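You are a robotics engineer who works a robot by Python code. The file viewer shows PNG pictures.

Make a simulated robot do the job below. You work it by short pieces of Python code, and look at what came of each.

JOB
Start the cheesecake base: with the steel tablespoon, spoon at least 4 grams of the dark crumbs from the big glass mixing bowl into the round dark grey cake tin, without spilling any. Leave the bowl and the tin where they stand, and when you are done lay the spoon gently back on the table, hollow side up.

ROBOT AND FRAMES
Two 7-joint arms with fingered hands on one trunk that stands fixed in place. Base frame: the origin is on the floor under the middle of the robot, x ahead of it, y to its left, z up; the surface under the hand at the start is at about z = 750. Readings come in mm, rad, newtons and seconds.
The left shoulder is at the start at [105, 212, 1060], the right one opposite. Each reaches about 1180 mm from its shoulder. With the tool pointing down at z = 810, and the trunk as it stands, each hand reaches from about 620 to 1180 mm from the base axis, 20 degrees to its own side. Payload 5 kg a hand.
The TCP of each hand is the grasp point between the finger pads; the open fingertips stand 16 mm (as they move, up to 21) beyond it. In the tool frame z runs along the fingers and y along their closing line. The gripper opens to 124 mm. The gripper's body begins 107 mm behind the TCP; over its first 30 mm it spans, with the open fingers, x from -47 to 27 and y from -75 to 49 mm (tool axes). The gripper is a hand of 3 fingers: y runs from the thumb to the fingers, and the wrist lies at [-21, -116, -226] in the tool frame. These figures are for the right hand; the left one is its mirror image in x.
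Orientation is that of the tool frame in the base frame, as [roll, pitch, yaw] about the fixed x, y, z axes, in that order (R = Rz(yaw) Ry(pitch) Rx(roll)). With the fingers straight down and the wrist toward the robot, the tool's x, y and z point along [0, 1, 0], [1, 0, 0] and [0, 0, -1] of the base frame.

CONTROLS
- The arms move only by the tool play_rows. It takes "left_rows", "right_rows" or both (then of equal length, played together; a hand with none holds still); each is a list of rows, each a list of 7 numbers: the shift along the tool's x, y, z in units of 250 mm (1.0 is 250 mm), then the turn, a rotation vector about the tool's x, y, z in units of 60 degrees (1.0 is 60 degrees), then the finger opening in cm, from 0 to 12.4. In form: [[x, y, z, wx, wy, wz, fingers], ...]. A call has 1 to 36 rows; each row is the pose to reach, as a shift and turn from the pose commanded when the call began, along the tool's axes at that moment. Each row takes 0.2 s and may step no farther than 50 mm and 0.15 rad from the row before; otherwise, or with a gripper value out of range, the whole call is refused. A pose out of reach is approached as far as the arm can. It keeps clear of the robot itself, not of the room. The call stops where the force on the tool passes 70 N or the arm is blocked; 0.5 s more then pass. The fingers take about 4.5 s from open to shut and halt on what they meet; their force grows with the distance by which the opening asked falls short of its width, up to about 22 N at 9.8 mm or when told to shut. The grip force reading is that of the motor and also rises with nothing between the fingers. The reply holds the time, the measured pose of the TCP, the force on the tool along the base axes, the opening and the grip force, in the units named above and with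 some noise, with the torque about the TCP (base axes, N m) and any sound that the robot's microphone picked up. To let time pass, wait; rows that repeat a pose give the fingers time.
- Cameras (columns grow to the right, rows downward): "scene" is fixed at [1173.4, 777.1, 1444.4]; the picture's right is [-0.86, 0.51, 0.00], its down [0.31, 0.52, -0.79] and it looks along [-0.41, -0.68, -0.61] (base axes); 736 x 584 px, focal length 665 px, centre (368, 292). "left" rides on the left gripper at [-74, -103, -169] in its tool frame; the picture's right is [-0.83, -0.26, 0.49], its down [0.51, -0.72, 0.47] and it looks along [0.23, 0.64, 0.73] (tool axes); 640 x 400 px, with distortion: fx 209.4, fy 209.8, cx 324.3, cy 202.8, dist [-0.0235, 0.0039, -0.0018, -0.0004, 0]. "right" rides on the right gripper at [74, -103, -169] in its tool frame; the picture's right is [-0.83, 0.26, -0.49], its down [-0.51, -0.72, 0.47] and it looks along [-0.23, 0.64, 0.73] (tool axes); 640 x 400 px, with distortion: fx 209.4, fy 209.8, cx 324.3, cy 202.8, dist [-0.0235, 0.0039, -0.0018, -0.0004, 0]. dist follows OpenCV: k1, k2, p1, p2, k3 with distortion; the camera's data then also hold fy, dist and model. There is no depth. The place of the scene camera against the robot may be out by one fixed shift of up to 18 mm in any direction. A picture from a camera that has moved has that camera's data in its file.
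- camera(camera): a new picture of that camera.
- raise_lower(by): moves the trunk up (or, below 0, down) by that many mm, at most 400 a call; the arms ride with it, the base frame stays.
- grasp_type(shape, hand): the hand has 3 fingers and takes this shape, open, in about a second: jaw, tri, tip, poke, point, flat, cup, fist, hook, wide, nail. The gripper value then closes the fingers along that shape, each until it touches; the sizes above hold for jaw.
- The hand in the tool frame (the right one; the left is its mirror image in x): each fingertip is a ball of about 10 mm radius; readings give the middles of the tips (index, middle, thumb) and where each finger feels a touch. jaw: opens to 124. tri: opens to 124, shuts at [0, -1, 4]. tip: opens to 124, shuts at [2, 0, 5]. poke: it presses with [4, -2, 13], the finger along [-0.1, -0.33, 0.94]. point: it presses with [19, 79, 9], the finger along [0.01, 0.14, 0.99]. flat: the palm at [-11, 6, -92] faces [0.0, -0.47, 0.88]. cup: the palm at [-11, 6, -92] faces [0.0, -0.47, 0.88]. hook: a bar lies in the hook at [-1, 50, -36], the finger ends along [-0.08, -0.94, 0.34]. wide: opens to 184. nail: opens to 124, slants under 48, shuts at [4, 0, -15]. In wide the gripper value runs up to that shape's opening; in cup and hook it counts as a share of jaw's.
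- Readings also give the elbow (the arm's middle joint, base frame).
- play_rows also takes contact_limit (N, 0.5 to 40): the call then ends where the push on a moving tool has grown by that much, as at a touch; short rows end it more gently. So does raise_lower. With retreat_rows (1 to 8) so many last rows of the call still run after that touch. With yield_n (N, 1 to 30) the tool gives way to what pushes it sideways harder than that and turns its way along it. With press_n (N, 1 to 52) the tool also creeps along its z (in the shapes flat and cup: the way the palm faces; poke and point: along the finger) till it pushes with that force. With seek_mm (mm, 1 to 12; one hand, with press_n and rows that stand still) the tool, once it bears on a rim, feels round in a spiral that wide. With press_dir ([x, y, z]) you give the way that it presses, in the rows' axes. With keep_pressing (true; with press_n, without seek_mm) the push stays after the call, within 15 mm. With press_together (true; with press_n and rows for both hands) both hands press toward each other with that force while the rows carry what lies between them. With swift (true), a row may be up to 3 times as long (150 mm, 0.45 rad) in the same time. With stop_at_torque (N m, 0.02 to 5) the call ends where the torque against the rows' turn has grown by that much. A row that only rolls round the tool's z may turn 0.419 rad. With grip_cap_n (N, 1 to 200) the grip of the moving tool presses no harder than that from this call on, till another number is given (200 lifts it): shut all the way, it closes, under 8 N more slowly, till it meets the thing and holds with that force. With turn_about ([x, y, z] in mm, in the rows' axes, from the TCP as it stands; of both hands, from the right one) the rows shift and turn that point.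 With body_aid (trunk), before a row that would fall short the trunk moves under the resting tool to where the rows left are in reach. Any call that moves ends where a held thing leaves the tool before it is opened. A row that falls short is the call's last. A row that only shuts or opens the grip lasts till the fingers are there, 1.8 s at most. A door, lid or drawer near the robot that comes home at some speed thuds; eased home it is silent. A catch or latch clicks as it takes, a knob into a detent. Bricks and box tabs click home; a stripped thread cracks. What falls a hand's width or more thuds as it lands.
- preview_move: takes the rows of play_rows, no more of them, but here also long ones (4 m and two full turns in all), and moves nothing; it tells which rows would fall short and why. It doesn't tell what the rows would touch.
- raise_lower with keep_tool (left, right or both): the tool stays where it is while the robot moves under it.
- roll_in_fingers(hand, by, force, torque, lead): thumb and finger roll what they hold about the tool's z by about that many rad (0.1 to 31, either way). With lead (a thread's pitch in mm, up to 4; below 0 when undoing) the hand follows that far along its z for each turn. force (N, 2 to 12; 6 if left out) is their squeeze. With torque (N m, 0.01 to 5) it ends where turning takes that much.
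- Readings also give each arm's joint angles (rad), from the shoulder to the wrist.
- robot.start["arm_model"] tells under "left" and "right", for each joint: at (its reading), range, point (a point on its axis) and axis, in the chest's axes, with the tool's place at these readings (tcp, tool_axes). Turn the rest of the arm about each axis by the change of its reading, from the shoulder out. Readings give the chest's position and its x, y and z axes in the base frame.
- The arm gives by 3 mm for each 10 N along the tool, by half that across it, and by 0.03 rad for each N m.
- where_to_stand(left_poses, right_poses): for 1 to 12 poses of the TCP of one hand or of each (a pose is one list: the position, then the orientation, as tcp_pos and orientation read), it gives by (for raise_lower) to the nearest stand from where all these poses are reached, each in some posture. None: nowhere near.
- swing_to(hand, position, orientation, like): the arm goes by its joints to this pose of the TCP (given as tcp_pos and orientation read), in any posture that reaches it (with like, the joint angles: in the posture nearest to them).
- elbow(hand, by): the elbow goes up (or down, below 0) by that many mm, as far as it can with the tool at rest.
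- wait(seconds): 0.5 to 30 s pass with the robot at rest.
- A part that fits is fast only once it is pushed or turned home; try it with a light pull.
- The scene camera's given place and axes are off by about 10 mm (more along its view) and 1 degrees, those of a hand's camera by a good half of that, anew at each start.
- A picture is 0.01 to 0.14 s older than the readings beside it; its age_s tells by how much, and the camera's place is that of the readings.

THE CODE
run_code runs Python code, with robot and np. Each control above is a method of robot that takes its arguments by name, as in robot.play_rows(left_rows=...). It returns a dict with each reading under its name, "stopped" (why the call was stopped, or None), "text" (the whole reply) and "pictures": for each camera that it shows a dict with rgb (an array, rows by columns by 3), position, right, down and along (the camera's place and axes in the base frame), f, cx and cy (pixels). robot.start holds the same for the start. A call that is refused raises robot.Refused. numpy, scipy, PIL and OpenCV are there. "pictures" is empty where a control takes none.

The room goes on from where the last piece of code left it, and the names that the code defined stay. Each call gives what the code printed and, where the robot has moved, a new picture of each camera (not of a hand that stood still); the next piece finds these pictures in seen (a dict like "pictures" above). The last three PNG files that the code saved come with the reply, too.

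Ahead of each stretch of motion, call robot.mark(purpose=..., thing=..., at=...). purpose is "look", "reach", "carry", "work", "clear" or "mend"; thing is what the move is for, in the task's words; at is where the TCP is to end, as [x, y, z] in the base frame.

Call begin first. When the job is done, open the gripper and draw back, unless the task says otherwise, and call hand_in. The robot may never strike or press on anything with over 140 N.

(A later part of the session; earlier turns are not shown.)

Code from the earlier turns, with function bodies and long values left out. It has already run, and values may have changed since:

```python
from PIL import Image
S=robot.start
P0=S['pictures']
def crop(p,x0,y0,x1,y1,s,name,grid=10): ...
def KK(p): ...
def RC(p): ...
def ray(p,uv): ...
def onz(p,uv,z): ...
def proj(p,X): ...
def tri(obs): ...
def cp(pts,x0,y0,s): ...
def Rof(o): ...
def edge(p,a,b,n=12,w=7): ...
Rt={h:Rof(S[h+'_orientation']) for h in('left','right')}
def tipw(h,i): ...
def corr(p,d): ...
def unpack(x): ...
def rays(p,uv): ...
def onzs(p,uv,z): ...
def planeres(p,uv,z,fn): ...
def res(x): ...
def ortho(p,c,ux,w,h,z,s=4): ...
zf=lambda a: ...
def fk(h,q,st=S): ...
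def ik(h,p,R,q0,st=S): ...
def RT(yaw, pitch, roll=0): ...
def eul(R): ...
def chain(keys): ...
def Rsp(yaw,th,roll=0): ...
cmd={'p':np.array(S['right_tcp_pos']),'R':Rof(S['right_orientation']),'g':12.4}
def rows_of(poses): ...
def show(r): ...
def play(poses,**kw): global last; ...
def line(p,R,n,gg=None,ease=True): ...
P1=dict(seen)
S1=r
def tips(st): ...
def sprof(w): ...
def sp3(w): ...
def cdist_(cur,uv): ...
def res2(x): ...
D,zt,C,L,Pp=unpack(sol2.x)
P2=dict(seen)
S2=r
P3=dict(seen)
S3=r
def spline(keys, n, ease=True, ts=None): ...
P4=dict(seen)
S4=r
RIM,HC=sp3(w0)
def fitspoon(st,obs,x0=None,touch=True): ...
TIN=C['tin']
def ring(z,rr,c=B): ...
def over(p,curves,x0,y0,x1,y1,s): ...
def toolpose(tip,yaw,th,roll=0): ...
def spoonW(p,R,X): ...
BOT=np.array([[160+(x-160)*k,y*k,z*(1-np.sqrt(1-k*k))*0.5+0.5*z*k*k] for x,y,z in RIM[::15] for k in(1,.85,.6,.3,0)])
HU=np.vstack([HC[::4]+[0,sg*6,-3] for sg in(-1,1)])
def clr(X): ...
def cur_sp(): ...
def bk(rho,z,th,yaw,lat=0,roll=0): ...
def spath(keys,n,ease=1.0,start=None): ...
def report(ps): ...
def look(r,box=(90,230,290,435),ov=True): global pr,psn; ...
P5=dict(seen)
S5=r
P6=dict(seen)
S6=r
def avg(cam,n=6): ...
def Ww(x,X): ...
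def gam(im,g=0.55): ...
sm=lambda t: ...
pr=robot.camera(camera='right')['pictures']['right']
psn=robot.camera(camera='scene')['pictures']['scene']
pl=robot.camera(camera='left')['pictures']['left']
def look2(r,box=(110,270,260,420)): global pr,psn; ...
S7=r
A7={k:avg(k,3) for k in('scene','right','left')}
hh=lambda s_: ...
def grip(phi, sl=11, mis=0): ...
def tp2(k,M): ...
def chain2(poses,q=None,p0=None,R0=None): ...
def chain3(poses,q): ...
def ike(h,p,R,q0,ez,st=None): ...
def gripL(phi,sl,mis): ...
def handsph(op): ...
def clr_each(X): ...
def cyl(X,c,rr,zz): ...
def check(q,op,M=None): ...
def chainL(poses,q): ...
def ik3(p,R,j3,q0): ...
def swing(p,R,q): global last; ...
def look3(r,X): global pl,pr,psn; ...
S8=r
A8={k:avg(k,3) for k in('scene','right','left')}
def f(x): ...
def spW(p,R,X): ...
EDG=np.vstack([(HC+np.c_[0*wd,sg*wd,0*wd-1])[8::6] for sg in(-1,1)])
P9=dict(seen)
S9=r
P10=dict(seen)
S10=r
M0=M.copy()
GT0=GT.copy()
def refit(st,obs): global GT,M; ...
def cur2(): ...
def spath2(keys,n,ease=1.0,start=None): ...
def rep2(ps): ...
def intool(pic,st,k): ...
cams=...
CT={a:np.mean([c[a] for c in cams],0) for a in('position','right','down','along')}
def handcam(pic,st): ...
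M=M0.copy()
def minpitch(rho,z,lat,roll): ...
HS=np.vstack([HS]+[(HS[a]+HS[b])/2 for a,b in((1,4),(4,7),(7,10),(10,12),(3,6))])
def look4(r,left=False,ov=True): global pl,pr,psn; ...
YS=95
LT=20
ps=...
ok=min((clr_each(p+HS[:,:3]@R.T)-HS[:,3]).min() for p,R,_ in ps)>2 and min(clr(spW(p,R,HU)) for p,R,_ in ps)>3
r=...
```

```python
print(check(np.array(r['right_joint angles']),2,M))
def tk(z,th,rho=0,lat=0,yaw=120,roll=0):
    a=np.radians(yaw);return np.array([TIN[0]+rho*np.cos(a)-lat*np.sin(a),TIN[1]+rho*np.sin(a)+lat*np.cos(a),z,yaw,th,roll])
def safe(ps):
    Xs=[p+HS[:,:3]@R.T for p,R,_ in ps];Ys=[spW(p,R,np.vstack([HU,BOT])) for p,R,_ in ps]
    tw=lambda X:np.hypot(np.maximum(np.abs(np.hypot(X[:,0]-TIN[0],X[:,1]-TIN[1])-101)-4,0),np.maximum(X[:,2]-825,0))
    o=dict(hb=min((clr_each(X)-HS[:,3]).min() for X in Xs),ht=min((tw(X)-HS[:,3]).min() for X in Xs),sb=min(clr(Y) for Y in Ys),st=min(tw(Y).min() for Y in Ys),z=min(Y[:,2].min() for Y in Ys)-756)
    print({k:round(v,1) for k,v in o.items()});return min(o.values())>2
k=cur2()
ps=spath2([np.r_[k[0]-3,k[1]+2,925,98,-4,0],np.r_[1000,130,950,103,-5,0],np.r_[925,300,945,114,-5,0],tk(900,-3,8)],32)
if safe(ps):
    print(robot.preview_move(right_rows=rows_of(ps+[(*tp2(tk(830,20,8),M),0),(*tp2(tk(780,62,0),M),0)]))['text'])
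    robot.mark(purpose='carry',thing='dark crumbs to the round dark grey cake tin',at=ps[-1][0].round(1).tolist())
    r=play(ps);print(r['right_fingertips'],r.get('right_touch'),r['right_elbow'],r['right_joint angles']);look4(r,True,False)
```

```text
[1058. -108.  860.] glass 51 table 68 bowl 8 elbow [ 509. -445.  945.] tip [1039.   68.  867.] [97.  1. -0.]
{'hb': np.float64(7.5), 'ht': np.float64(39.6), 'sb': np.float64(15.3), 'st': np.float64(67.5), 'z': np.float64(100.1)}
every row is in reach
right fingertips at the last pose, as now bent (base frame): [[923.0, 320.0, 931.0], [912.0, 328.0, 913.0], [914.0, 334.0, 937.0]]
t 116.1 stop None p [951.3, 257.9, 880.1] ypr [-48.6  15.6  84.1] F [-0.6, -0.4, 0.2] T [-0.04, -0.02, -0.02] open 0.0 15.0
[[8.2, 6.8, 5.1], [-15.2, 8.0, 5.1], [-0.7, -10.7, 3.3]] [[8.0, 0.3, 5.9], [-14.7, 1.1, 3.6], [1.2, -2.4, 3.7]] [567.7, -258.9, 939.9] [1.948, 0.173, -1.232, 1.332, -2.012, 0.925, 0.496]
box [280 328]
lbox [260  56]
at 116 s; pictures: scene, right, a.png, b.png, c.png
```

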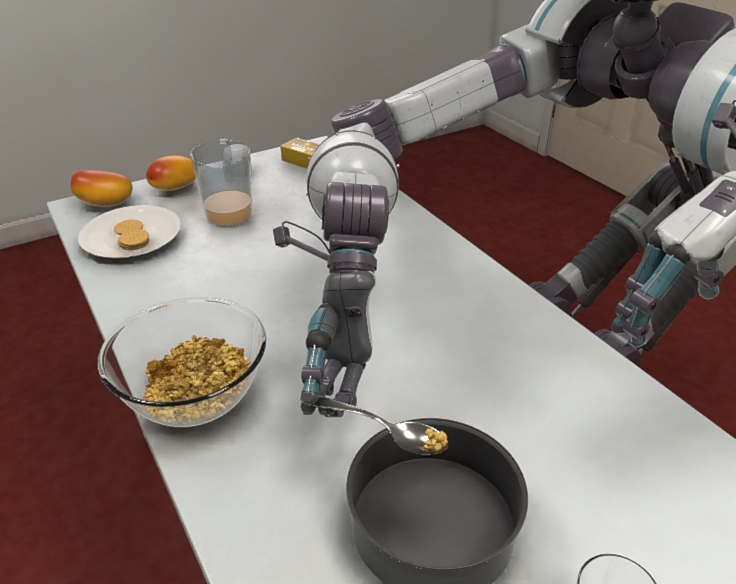

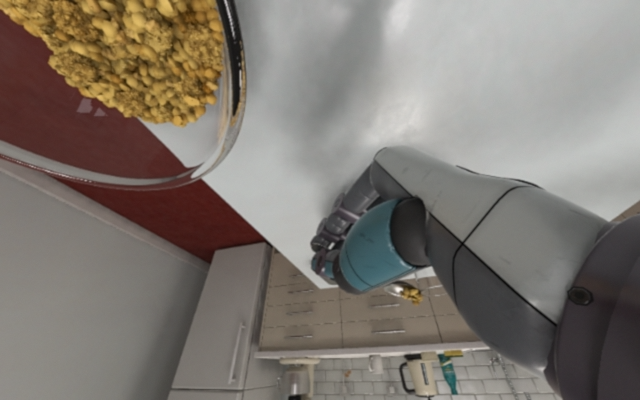

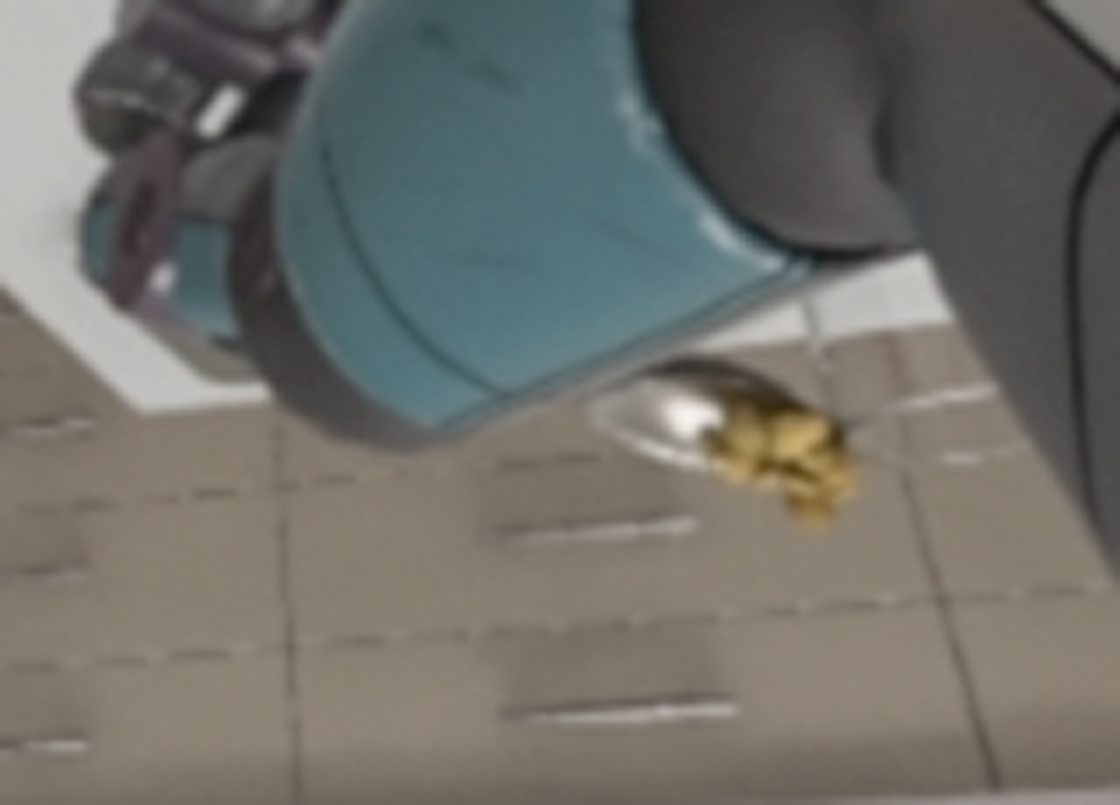

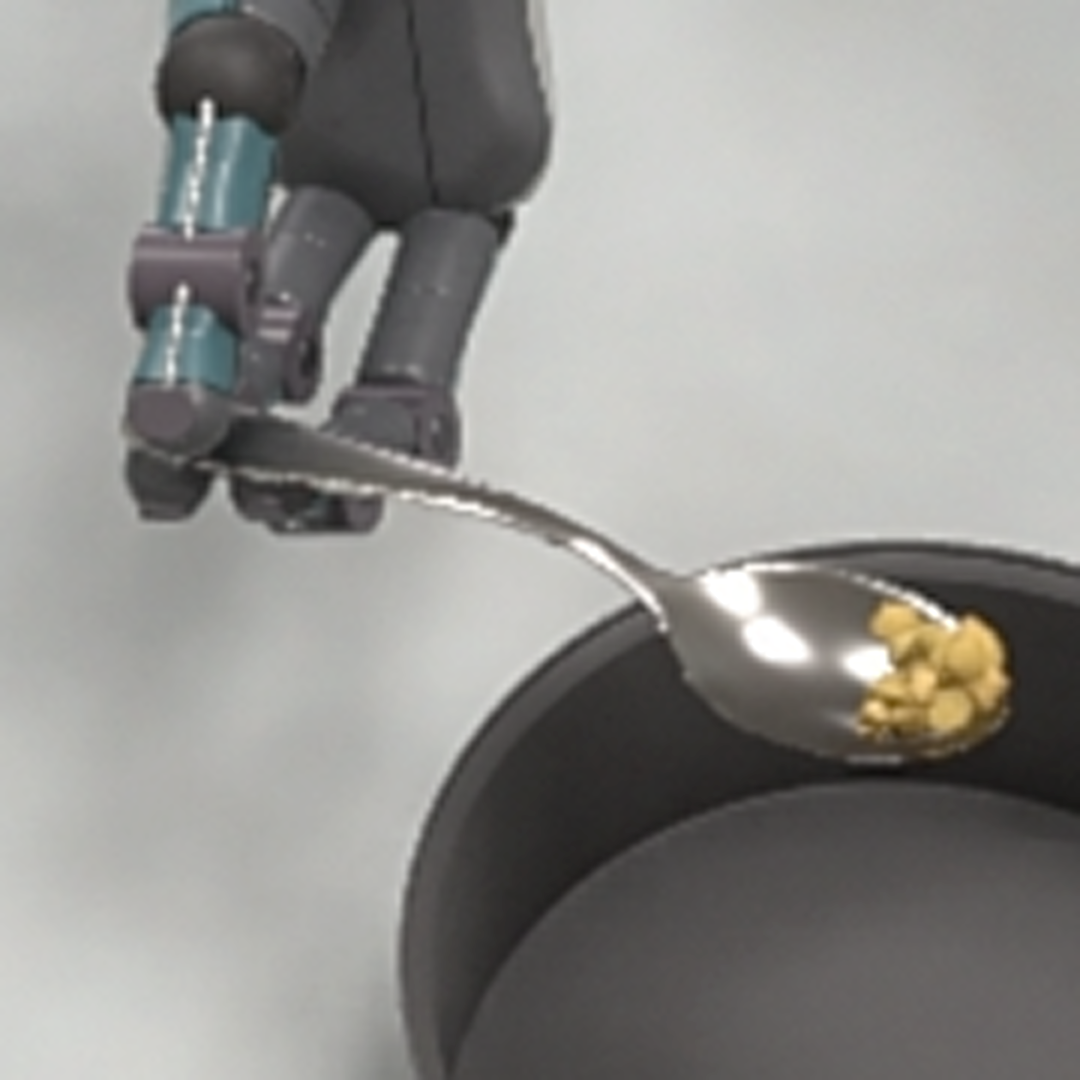

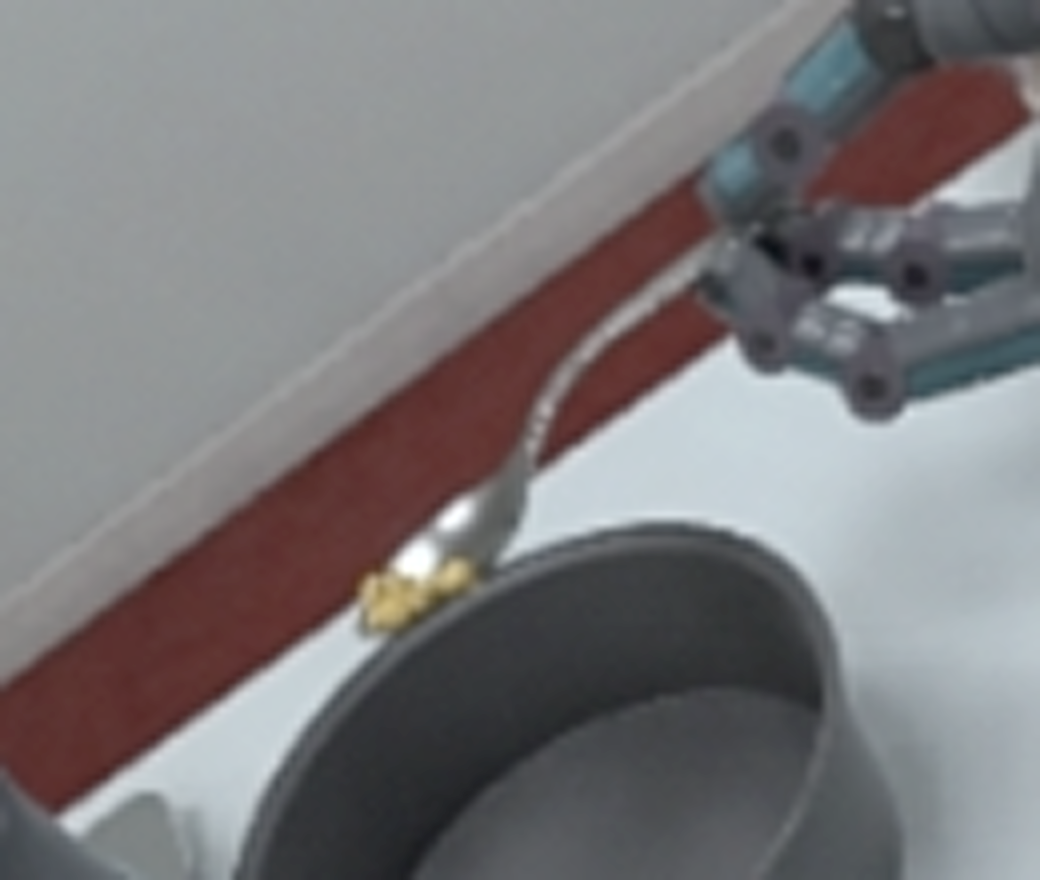

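```python
ps=spath2([tk(850,4,10),tk(805,20,10),tk(782,40,6),tk(778,63,0)],18)
if safe(ps):
    robot.mark(purpose='work',thing='dark crumbs into the round dark grey cake tin',at=ps[-1][0].round(1).tolist())
    r=play(ps);print(r['right_fingertips'],r.get('right_touch'),r['right_elbow'],r['right_joint angles']);look4(r,True,False);crop(psn,335,405,545,584,5,'b.png',0)
```

```text
{'hb': np.float64(84.6), 'ht': np.float64(28.4), 'sb': np.float64(96.5), 'st': np.float64(18.4), 'z': np.float64(21.9)}
t 120.2 stop None p [909.9, 328.9, 930.0] ypr [-42.8 -49.   67.6] F [-0.7, -0.2, -0.7] T [-0.02, -0.06, -0.01] open 0.0 14.6
[[8.2, 6.8, 5.1], [-15.2, 8.0, 5.1], [0.8, -10.0, 3.0]] [[7.8, 0.7, 4.8], [-15.1, 0.8, 3.2], [0.9, -2.3, 4.3]] [573.3, -113.7, 1078.3] [2.264, -0.133, -1.667, 1.278, -2.48, 1.454, 0.442]
box [313 361]
lbox [263  82]
at 120 s; pictures: scene, right, a.png, c.png, b.png
```

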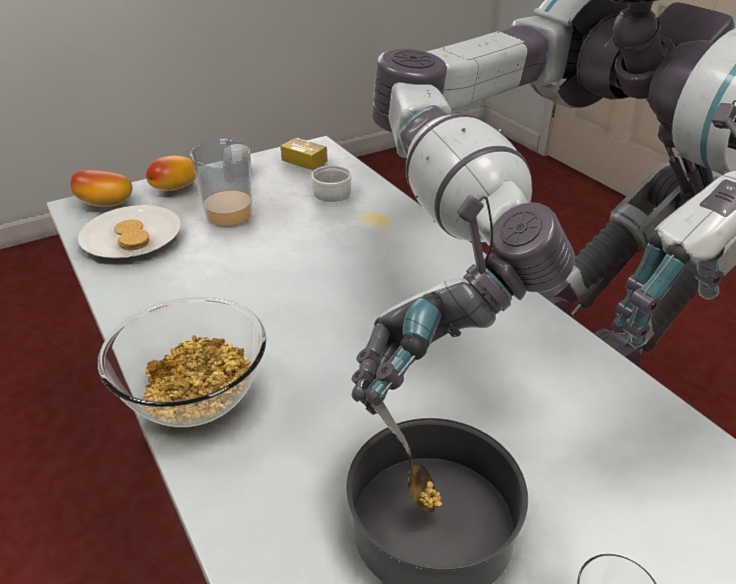

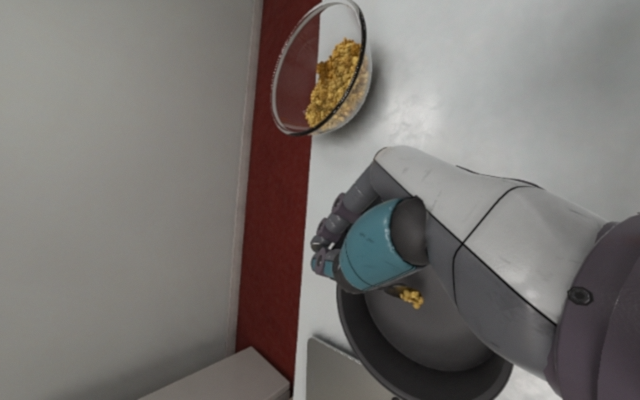

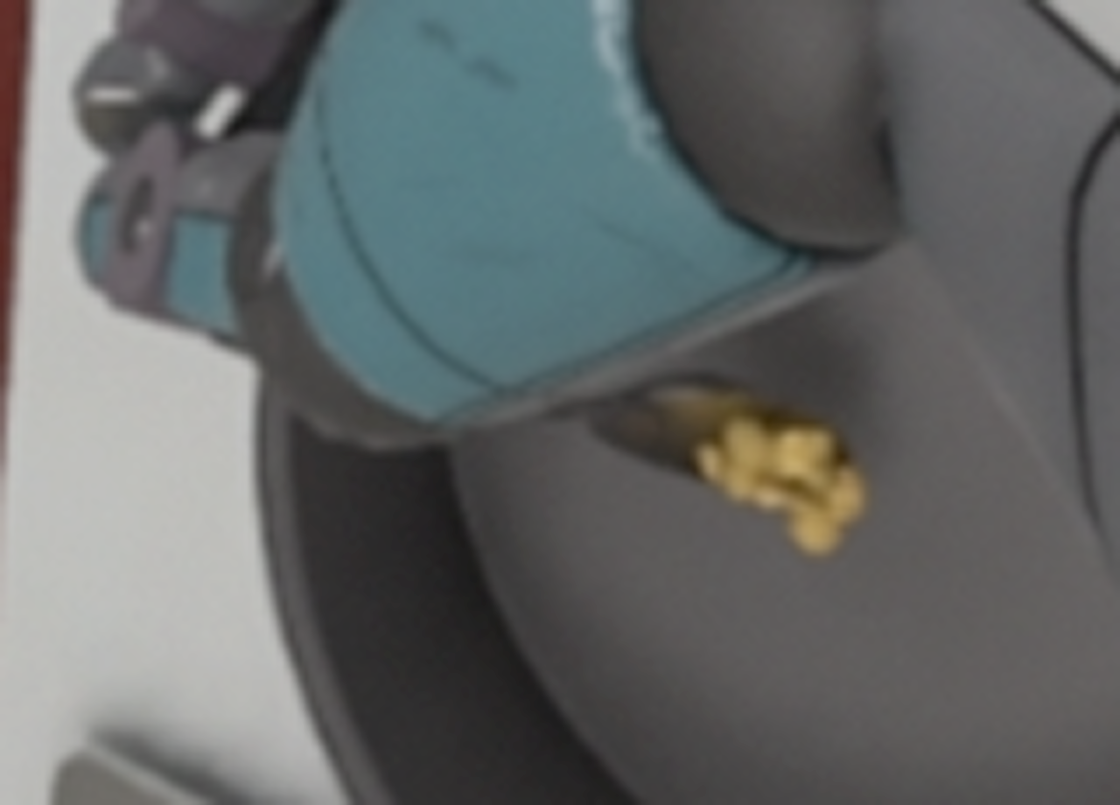

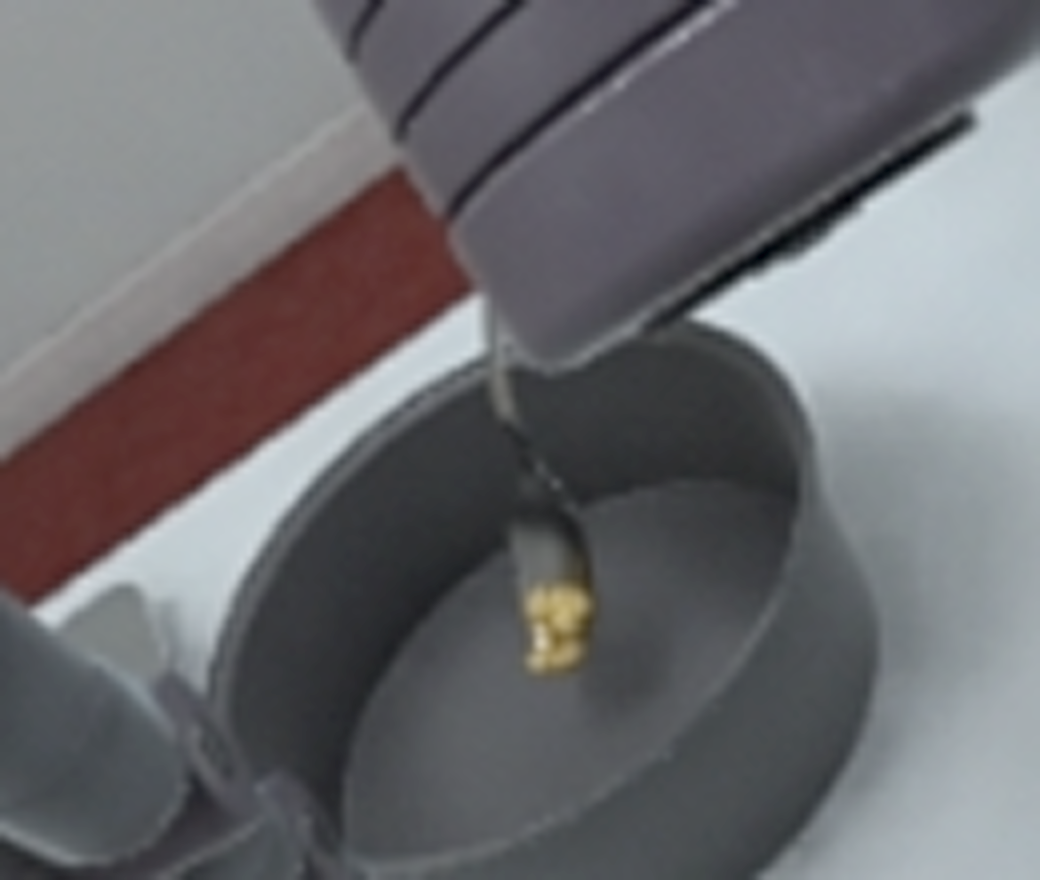

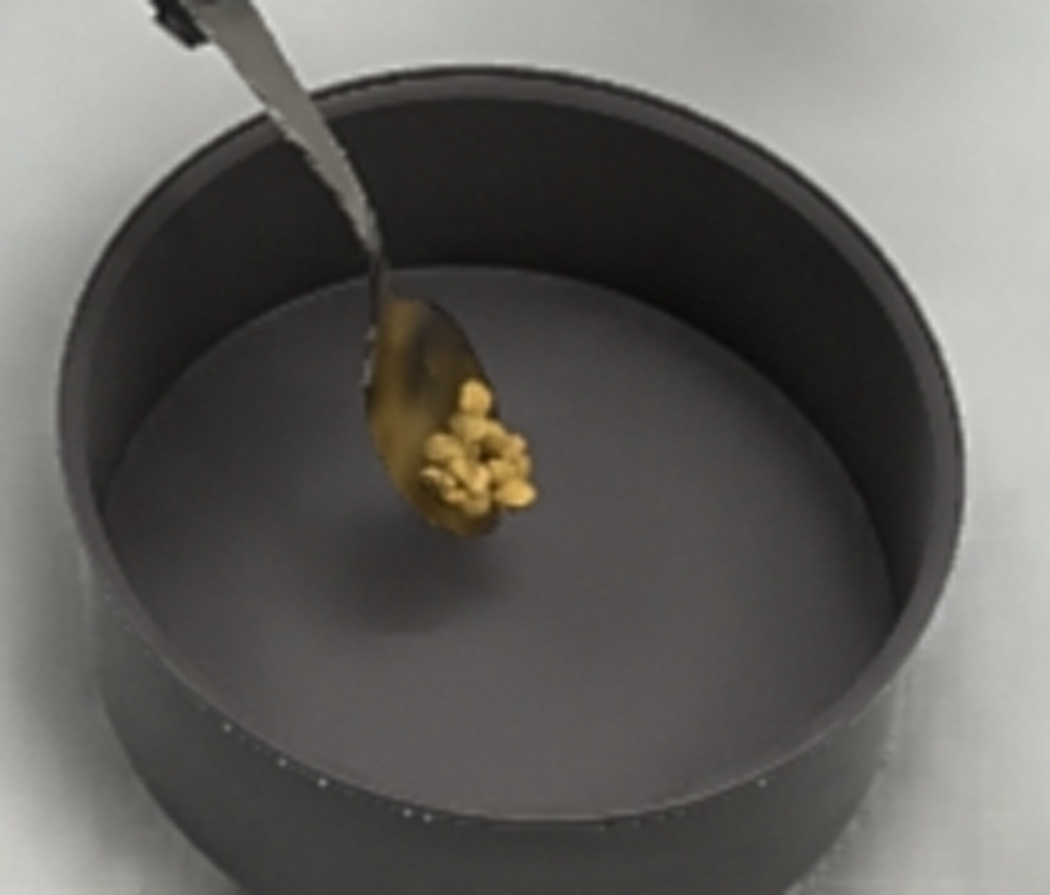

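```python
HL=handsph(124);HLw=np.array(S['left_tcp_pos'])+(HL[:,:3]*[-1,1,1])@Rt['left'].T
def dleft(p,R): return (np.linalg.norm(HLw-(p+R@[-21,-116,-226]),axis=1)-HL[:,3]).min()-60
ps=spath2([tk(780,86,-32,0,122)],8)
print(dleft(cmd['p'],cmd['R']),dleft(*ps[-1][:2]))
if safe(ps) and dleft(*ps[-1][:2])>25:
    r=play(ps);print(r['right_fingertips'],r.get('right_touch'),r['right_elbow'],r['right_joint angles']);look4(r,True,False);crop(psn,335,405,545,584,5,'b.png',0)
```

```text
49.320883496067495 -15.027162419340563
{'hb': np.float64(167.8), 'ht': np.float64(61.8), 'sb': np.float64(209.0), 'st': np.float64(48.7), 'z': np.float64(22.0)}
at 120 s; pictures: none, as the robot has not moved
```

```python
ps=spath2([tk(780,87,-25,0,146)],9)
dl=min(dleft(*q[:2]) for q in ps);print(dl)
pv=robot.preview_move(right_rows=rows_of(ps))['text'];print(pv)
if safe(ps) and dl>25 and pv.startswith('every'):
    r=play(ps);print(r['right_fingertips'],r.get('right_touch'),r['right_elbow'],r['right_joint angles']);look4(r,True,False);crop(psn,335,405,545,584,5,'b.png',0)
```

```text
49.50922539884394
every row is in reach
right fingertips at the last pose, as now bent (base frame): [[915.0, 379.0, 960.0], [908.0, 378.0, 938.0], [900.0, 388.0, 958.0]]
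{'hb': np.float64(167.2), 'ht': np.float64(61.4), 'sb': np.float64(209.0), 'st': np.float64(56.3), 'z': np.float64(22.0)}
t 122.7 stop None p [903.3, 378.5, 956.1] ypr [  1.5 -70.5  47. ] F [-0.5, -0.8, -0.6] T [0.02, 0.01, -0.03] open 0.0 15.4
[[8.6, 6.4, 6.3], [-15.2, 8.0, 5.1], [0.8, -10.0, 3.0]] [[8.0, 0.2, 5.5], [-15.6, 0.2, 4.0], [0.9, -2.3, 3.4]] [579.1, -141.1, 1067.9] [2.25, -0.07, -1.7, 1.372, -2.78, 1.206, 0.068]
box [318 365]
lbox [255  80]
at 123 s; pictures: scene, right, a.png, c.png, b.png
```

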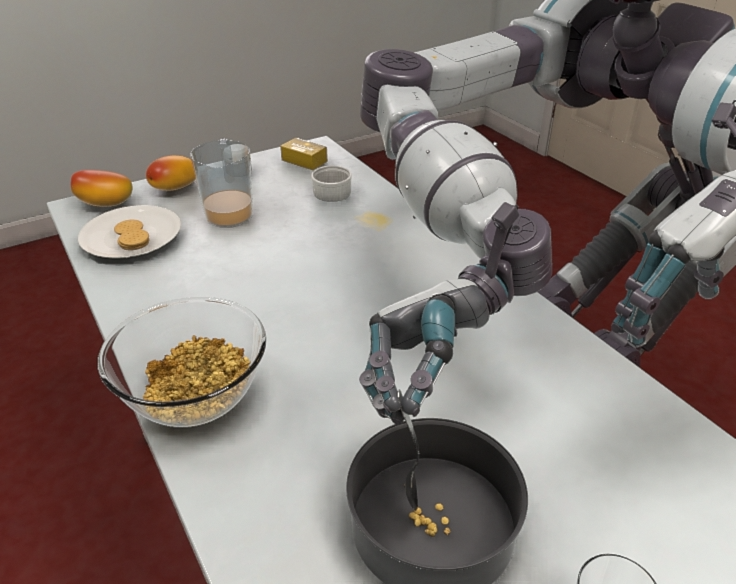

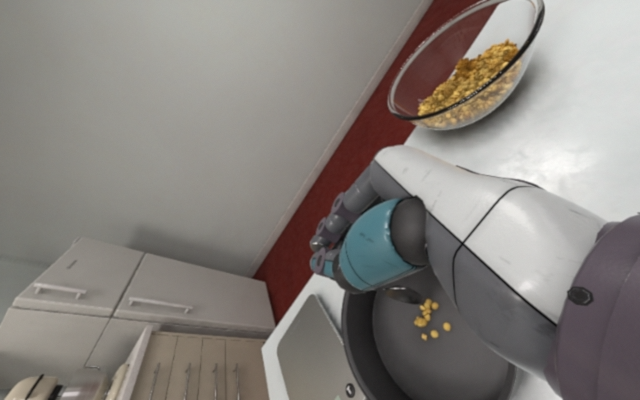

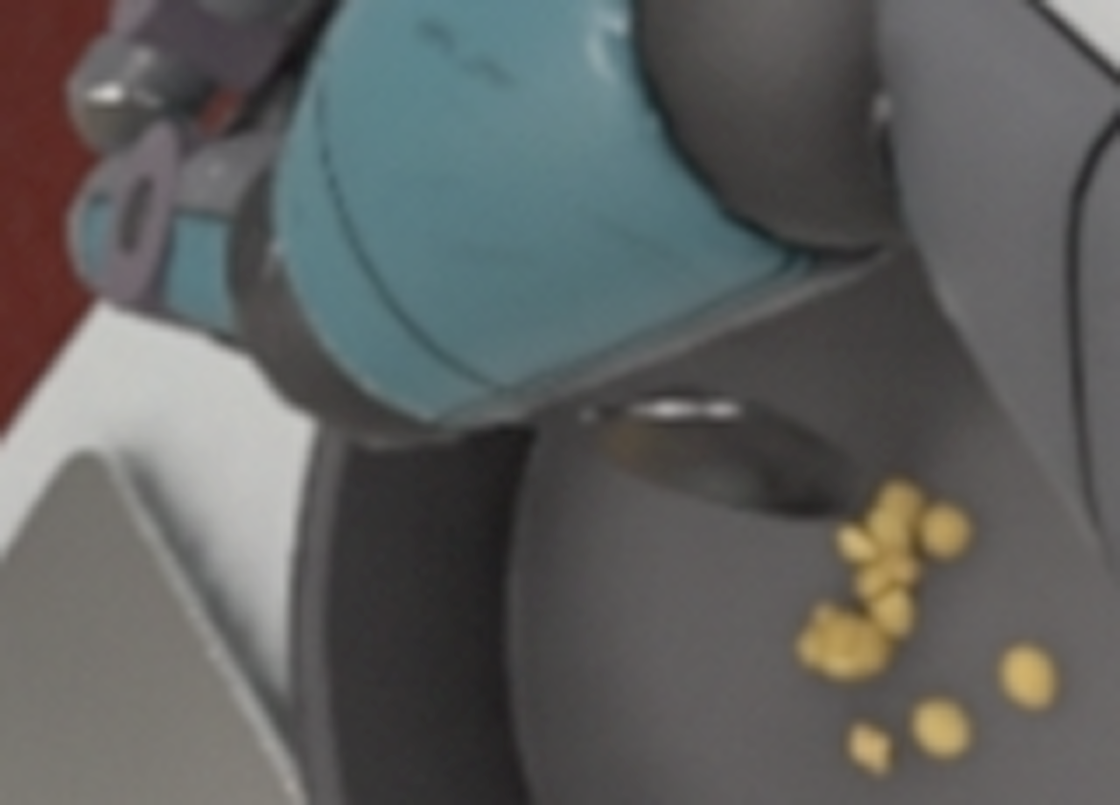

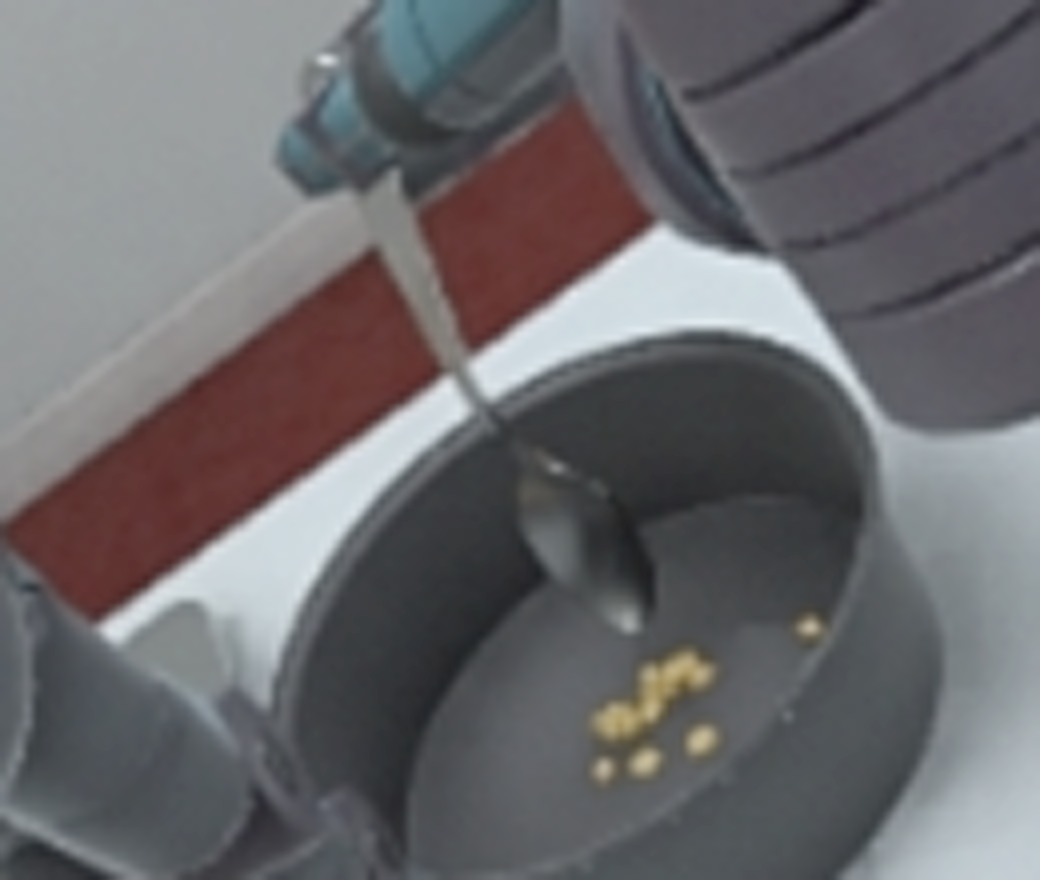

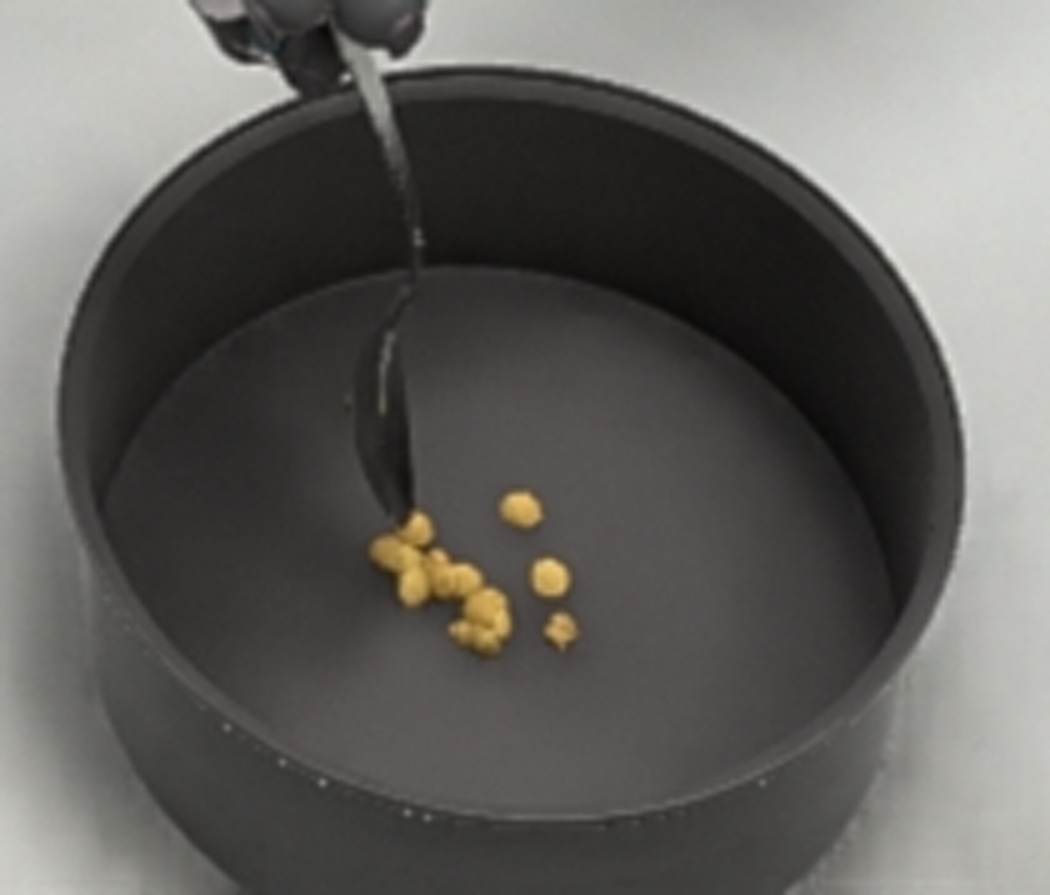

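```python
print(onz(corr(psn,D['scene']),cp([(360,402)],335,405,5)[0],759),onz(corr(pl,D['left']),cp([(810,628)],255,80,8)[0],759))
for lat,roll in((-10,0),(-25,0),(-10,10)):
    print(lat,roll)
    for z in(763,775,790,810,840): print(z,[minpitch(rho,z,lat,roll) for rho in(-20,-5,10,25,40,55,68)])
```

```text
[868.215 347.409 759.   ] [863.042 344.999 759.   ]
-10 0
763 [48, 45, 58, 57, 55, 51, 48]
775 [44, 40, 49, 52, 51, 48, 44]
790 [37, 34, 31, 45, 46, 44, 41]
810 [27, 24, 22, 33, 38, 38, 36]
840 [10, 9, 9, 9, 25, 27, 26]
-25 0
763 [49, 46, 58, 57, 54, 48, 46]
775 [45, 41, 50, 52, 51, 46, 42]
790 [38, 34, 32, 46, 46, 43, 38]
810 [28, 25, 23, 34, 38, 37, 34]
840 [11, 9, 9, 9, 26, 27, 26]
-10 10
763 [49, 45, 55, 55, 53, 48, 44]
775 [44, 41, 47, 50, 49, 46, 41]
790 [38, 34, 32, 42, 43, 42, 38]
810 [28, 25, 23, 31, 35, 35, 33]
840 [11, 9, 9, 10, 22, 24, 24]
at 123 s; pictures: none, as the robot has not moved
```

```python
LT=-10
ps=spath2([tk(860,76,-35,0,136),np.r_[945,260,895,118,64,0],np.r_[1035,75,890,100,59,2],bk(-20,820,58,95,LT,4)],28)
if safe(ps) and min(dleft(*q[:2]) for q in ps)>25:
    robot.mark(purpose='carry',thing='steel tablespoon to the big glass mixing bowl',at=ps[-1][0].round(1).tolist())
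    r=play(ps);print(r['right_fingertips'],r.get('right_touch'),r['right_elbow'],r['right_joint angles']);look4(r);crop(psn,335,405,545,584,5,'c.png',0)
```

```text
{'hb': np.float64(70.6), 'ht': np.float64(97.0), 'sb': np.float64(41.5), 'st': np.float64(54.9), 'z': np.float64(26.2)}
t 128.9 stop None p [1065.3, -73.8, 964.5] ypr [-70.5 -43.8  67. ] F [0.3, 0.5, -1.1] T [0.01, 0.02, -0.01] open 0.0 14.7
[[8.4, 7.6, 5.1], [-15.2, 8.0, 5.1], [0.8, -10.0, 3.0]] [[8.3, -0.3, 5.3], [-14.6, 0.3, 3.5], [1.3, -1.8, 4.0]] [568.4, -319.8, 1071.4] [2.25, 0.3, -1.545, 1.237, -2.45, 1.518, 0.389]
box [ 60 205]
at 129 s; pictures: scene, right, a.png, b.png, c.png
```

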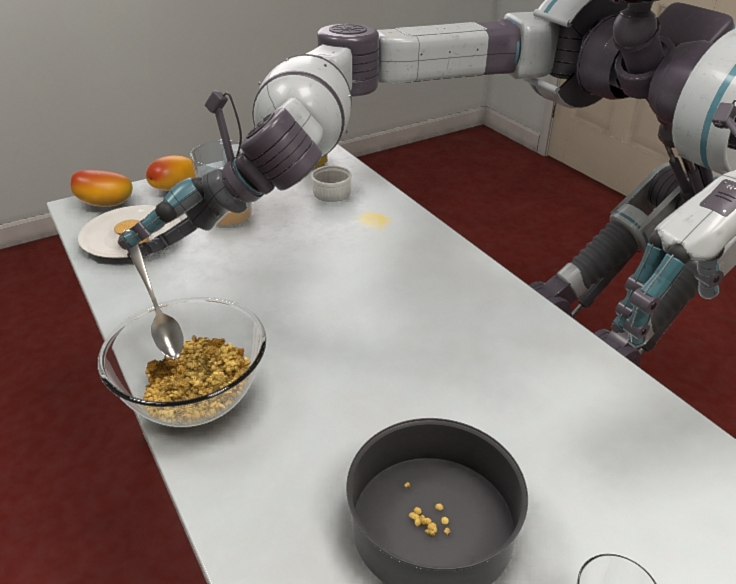

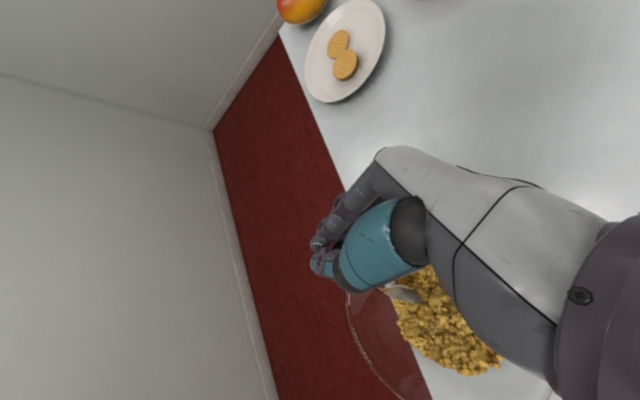

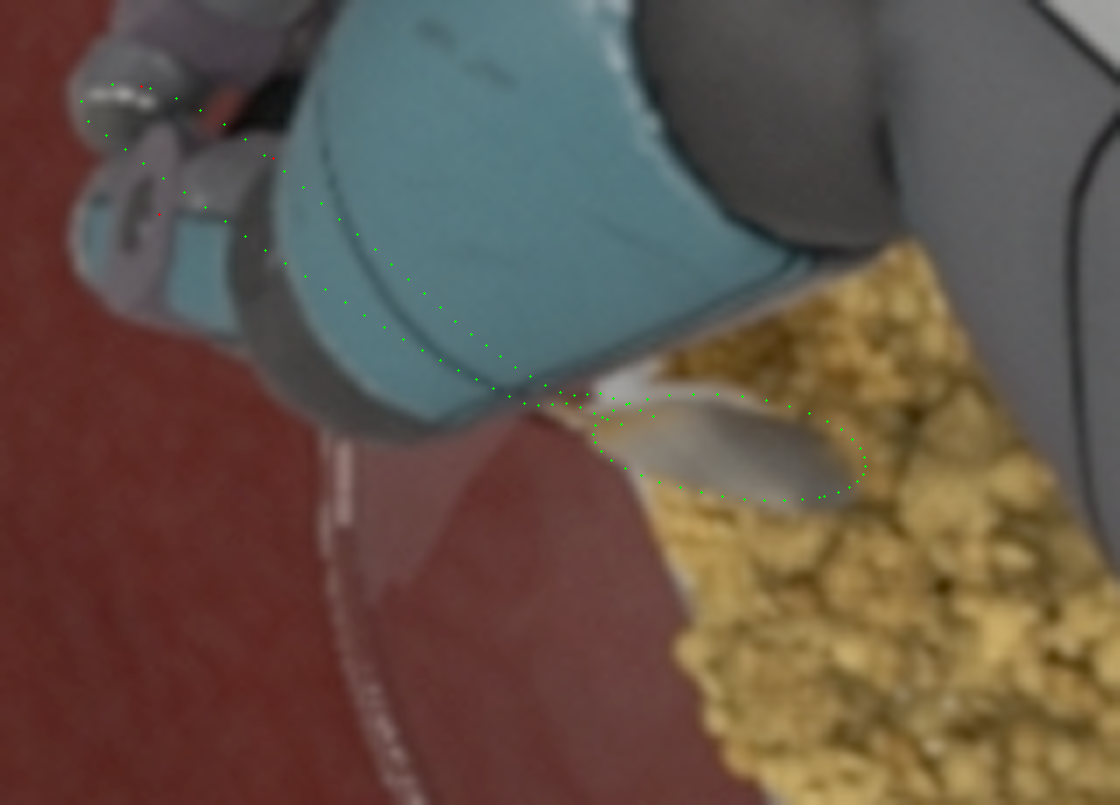

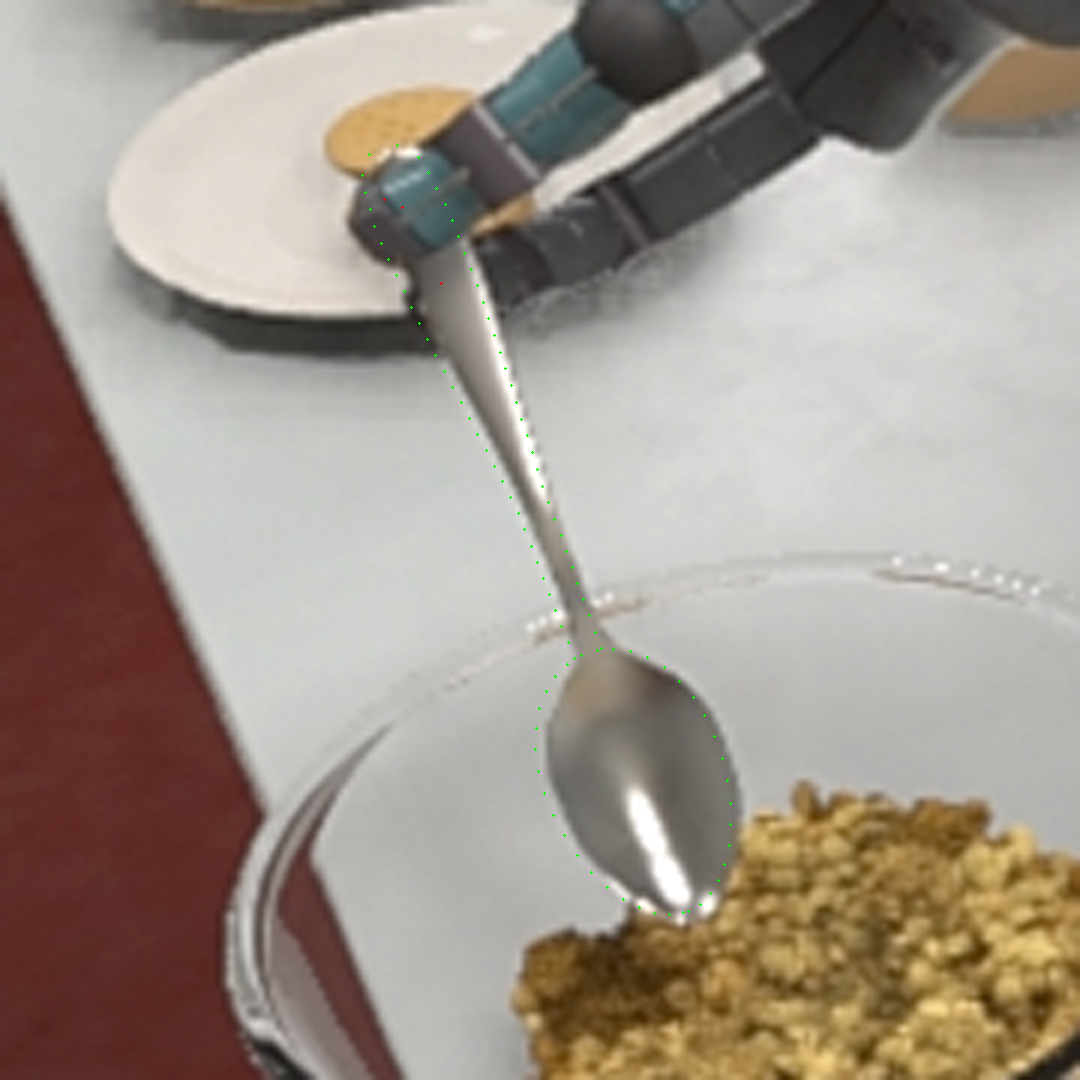

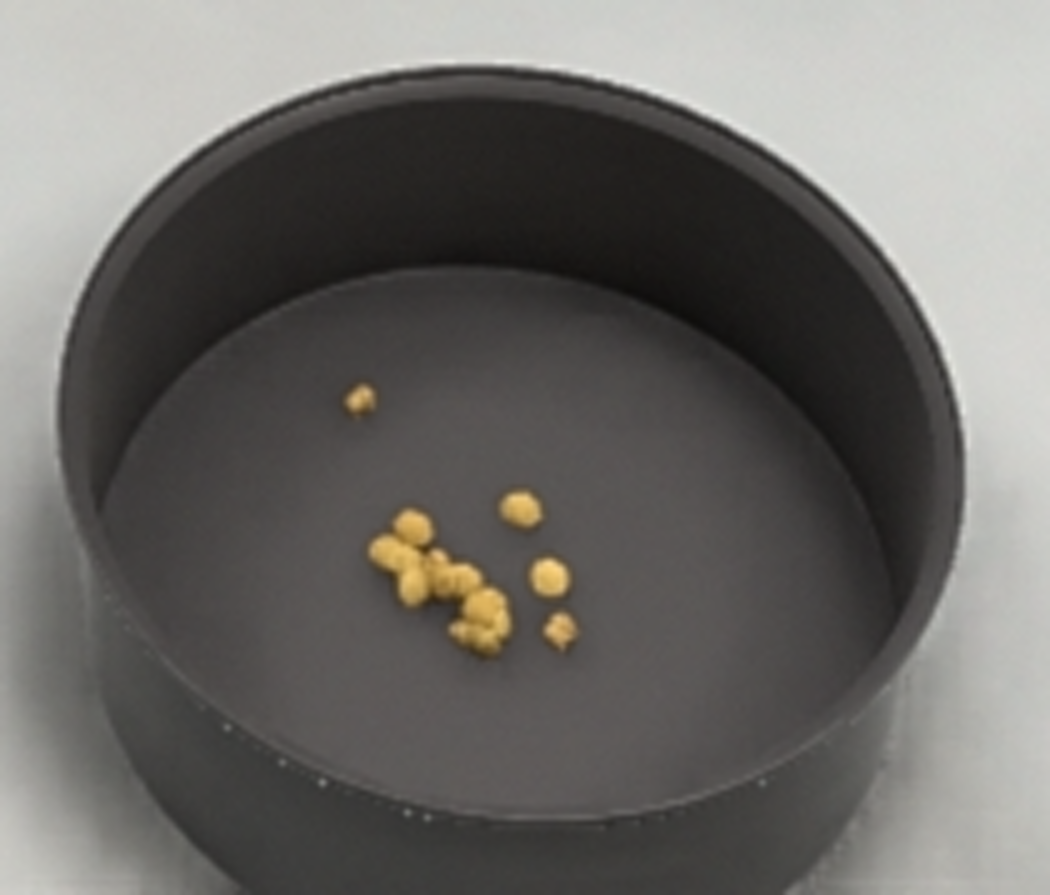

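```python
ps=spath2([bk(-15,790,58,95,LT,4),bk(8,768,57.5,95,LT,5),bk(30,764,56.5,95,LT,5),bk(50,766,51.5,95,LT,5)],20,ease=0.4)
if safe(ps):
    robot.mark(purpose='work',thing='dark crumbs in the big glass mixing bowl',at=ps[-1][0].round(1).tolist())
    r=play(ps,contact_limit=3);print(r['right_fingertips'],r.get('right_touch'),cur2());look4(r)
```

```text
{'hb': np.float64(8.5), 'ht': np.float64(271.2), 'sb': np.float64(8.4), 'st': np.float64(252.3), 'z': np.float64(7.9)}
t 133.8 stop None p [1060.8, -19.3, 899.6] ypr [-72.7 -37.2  68.4] F [0.1, -0.4, 1.1] T [-0.02, 0.02, 0.01] open 0.0 14.8
[[6.9, 7.1, 5.3], [-16.1, 8.8, 5.4], [0.5, -8.8, 2.9]] [[8.0, -0.2, 5.4], [-16.3, 1.8, 5.7], [0.7, -0.7, 3.6]] [1052.551   97.418  766.      95.      51.5      5.   ]
box [ 84 260]
at 135 s; pictures: scene, right, a.png, b.png
```

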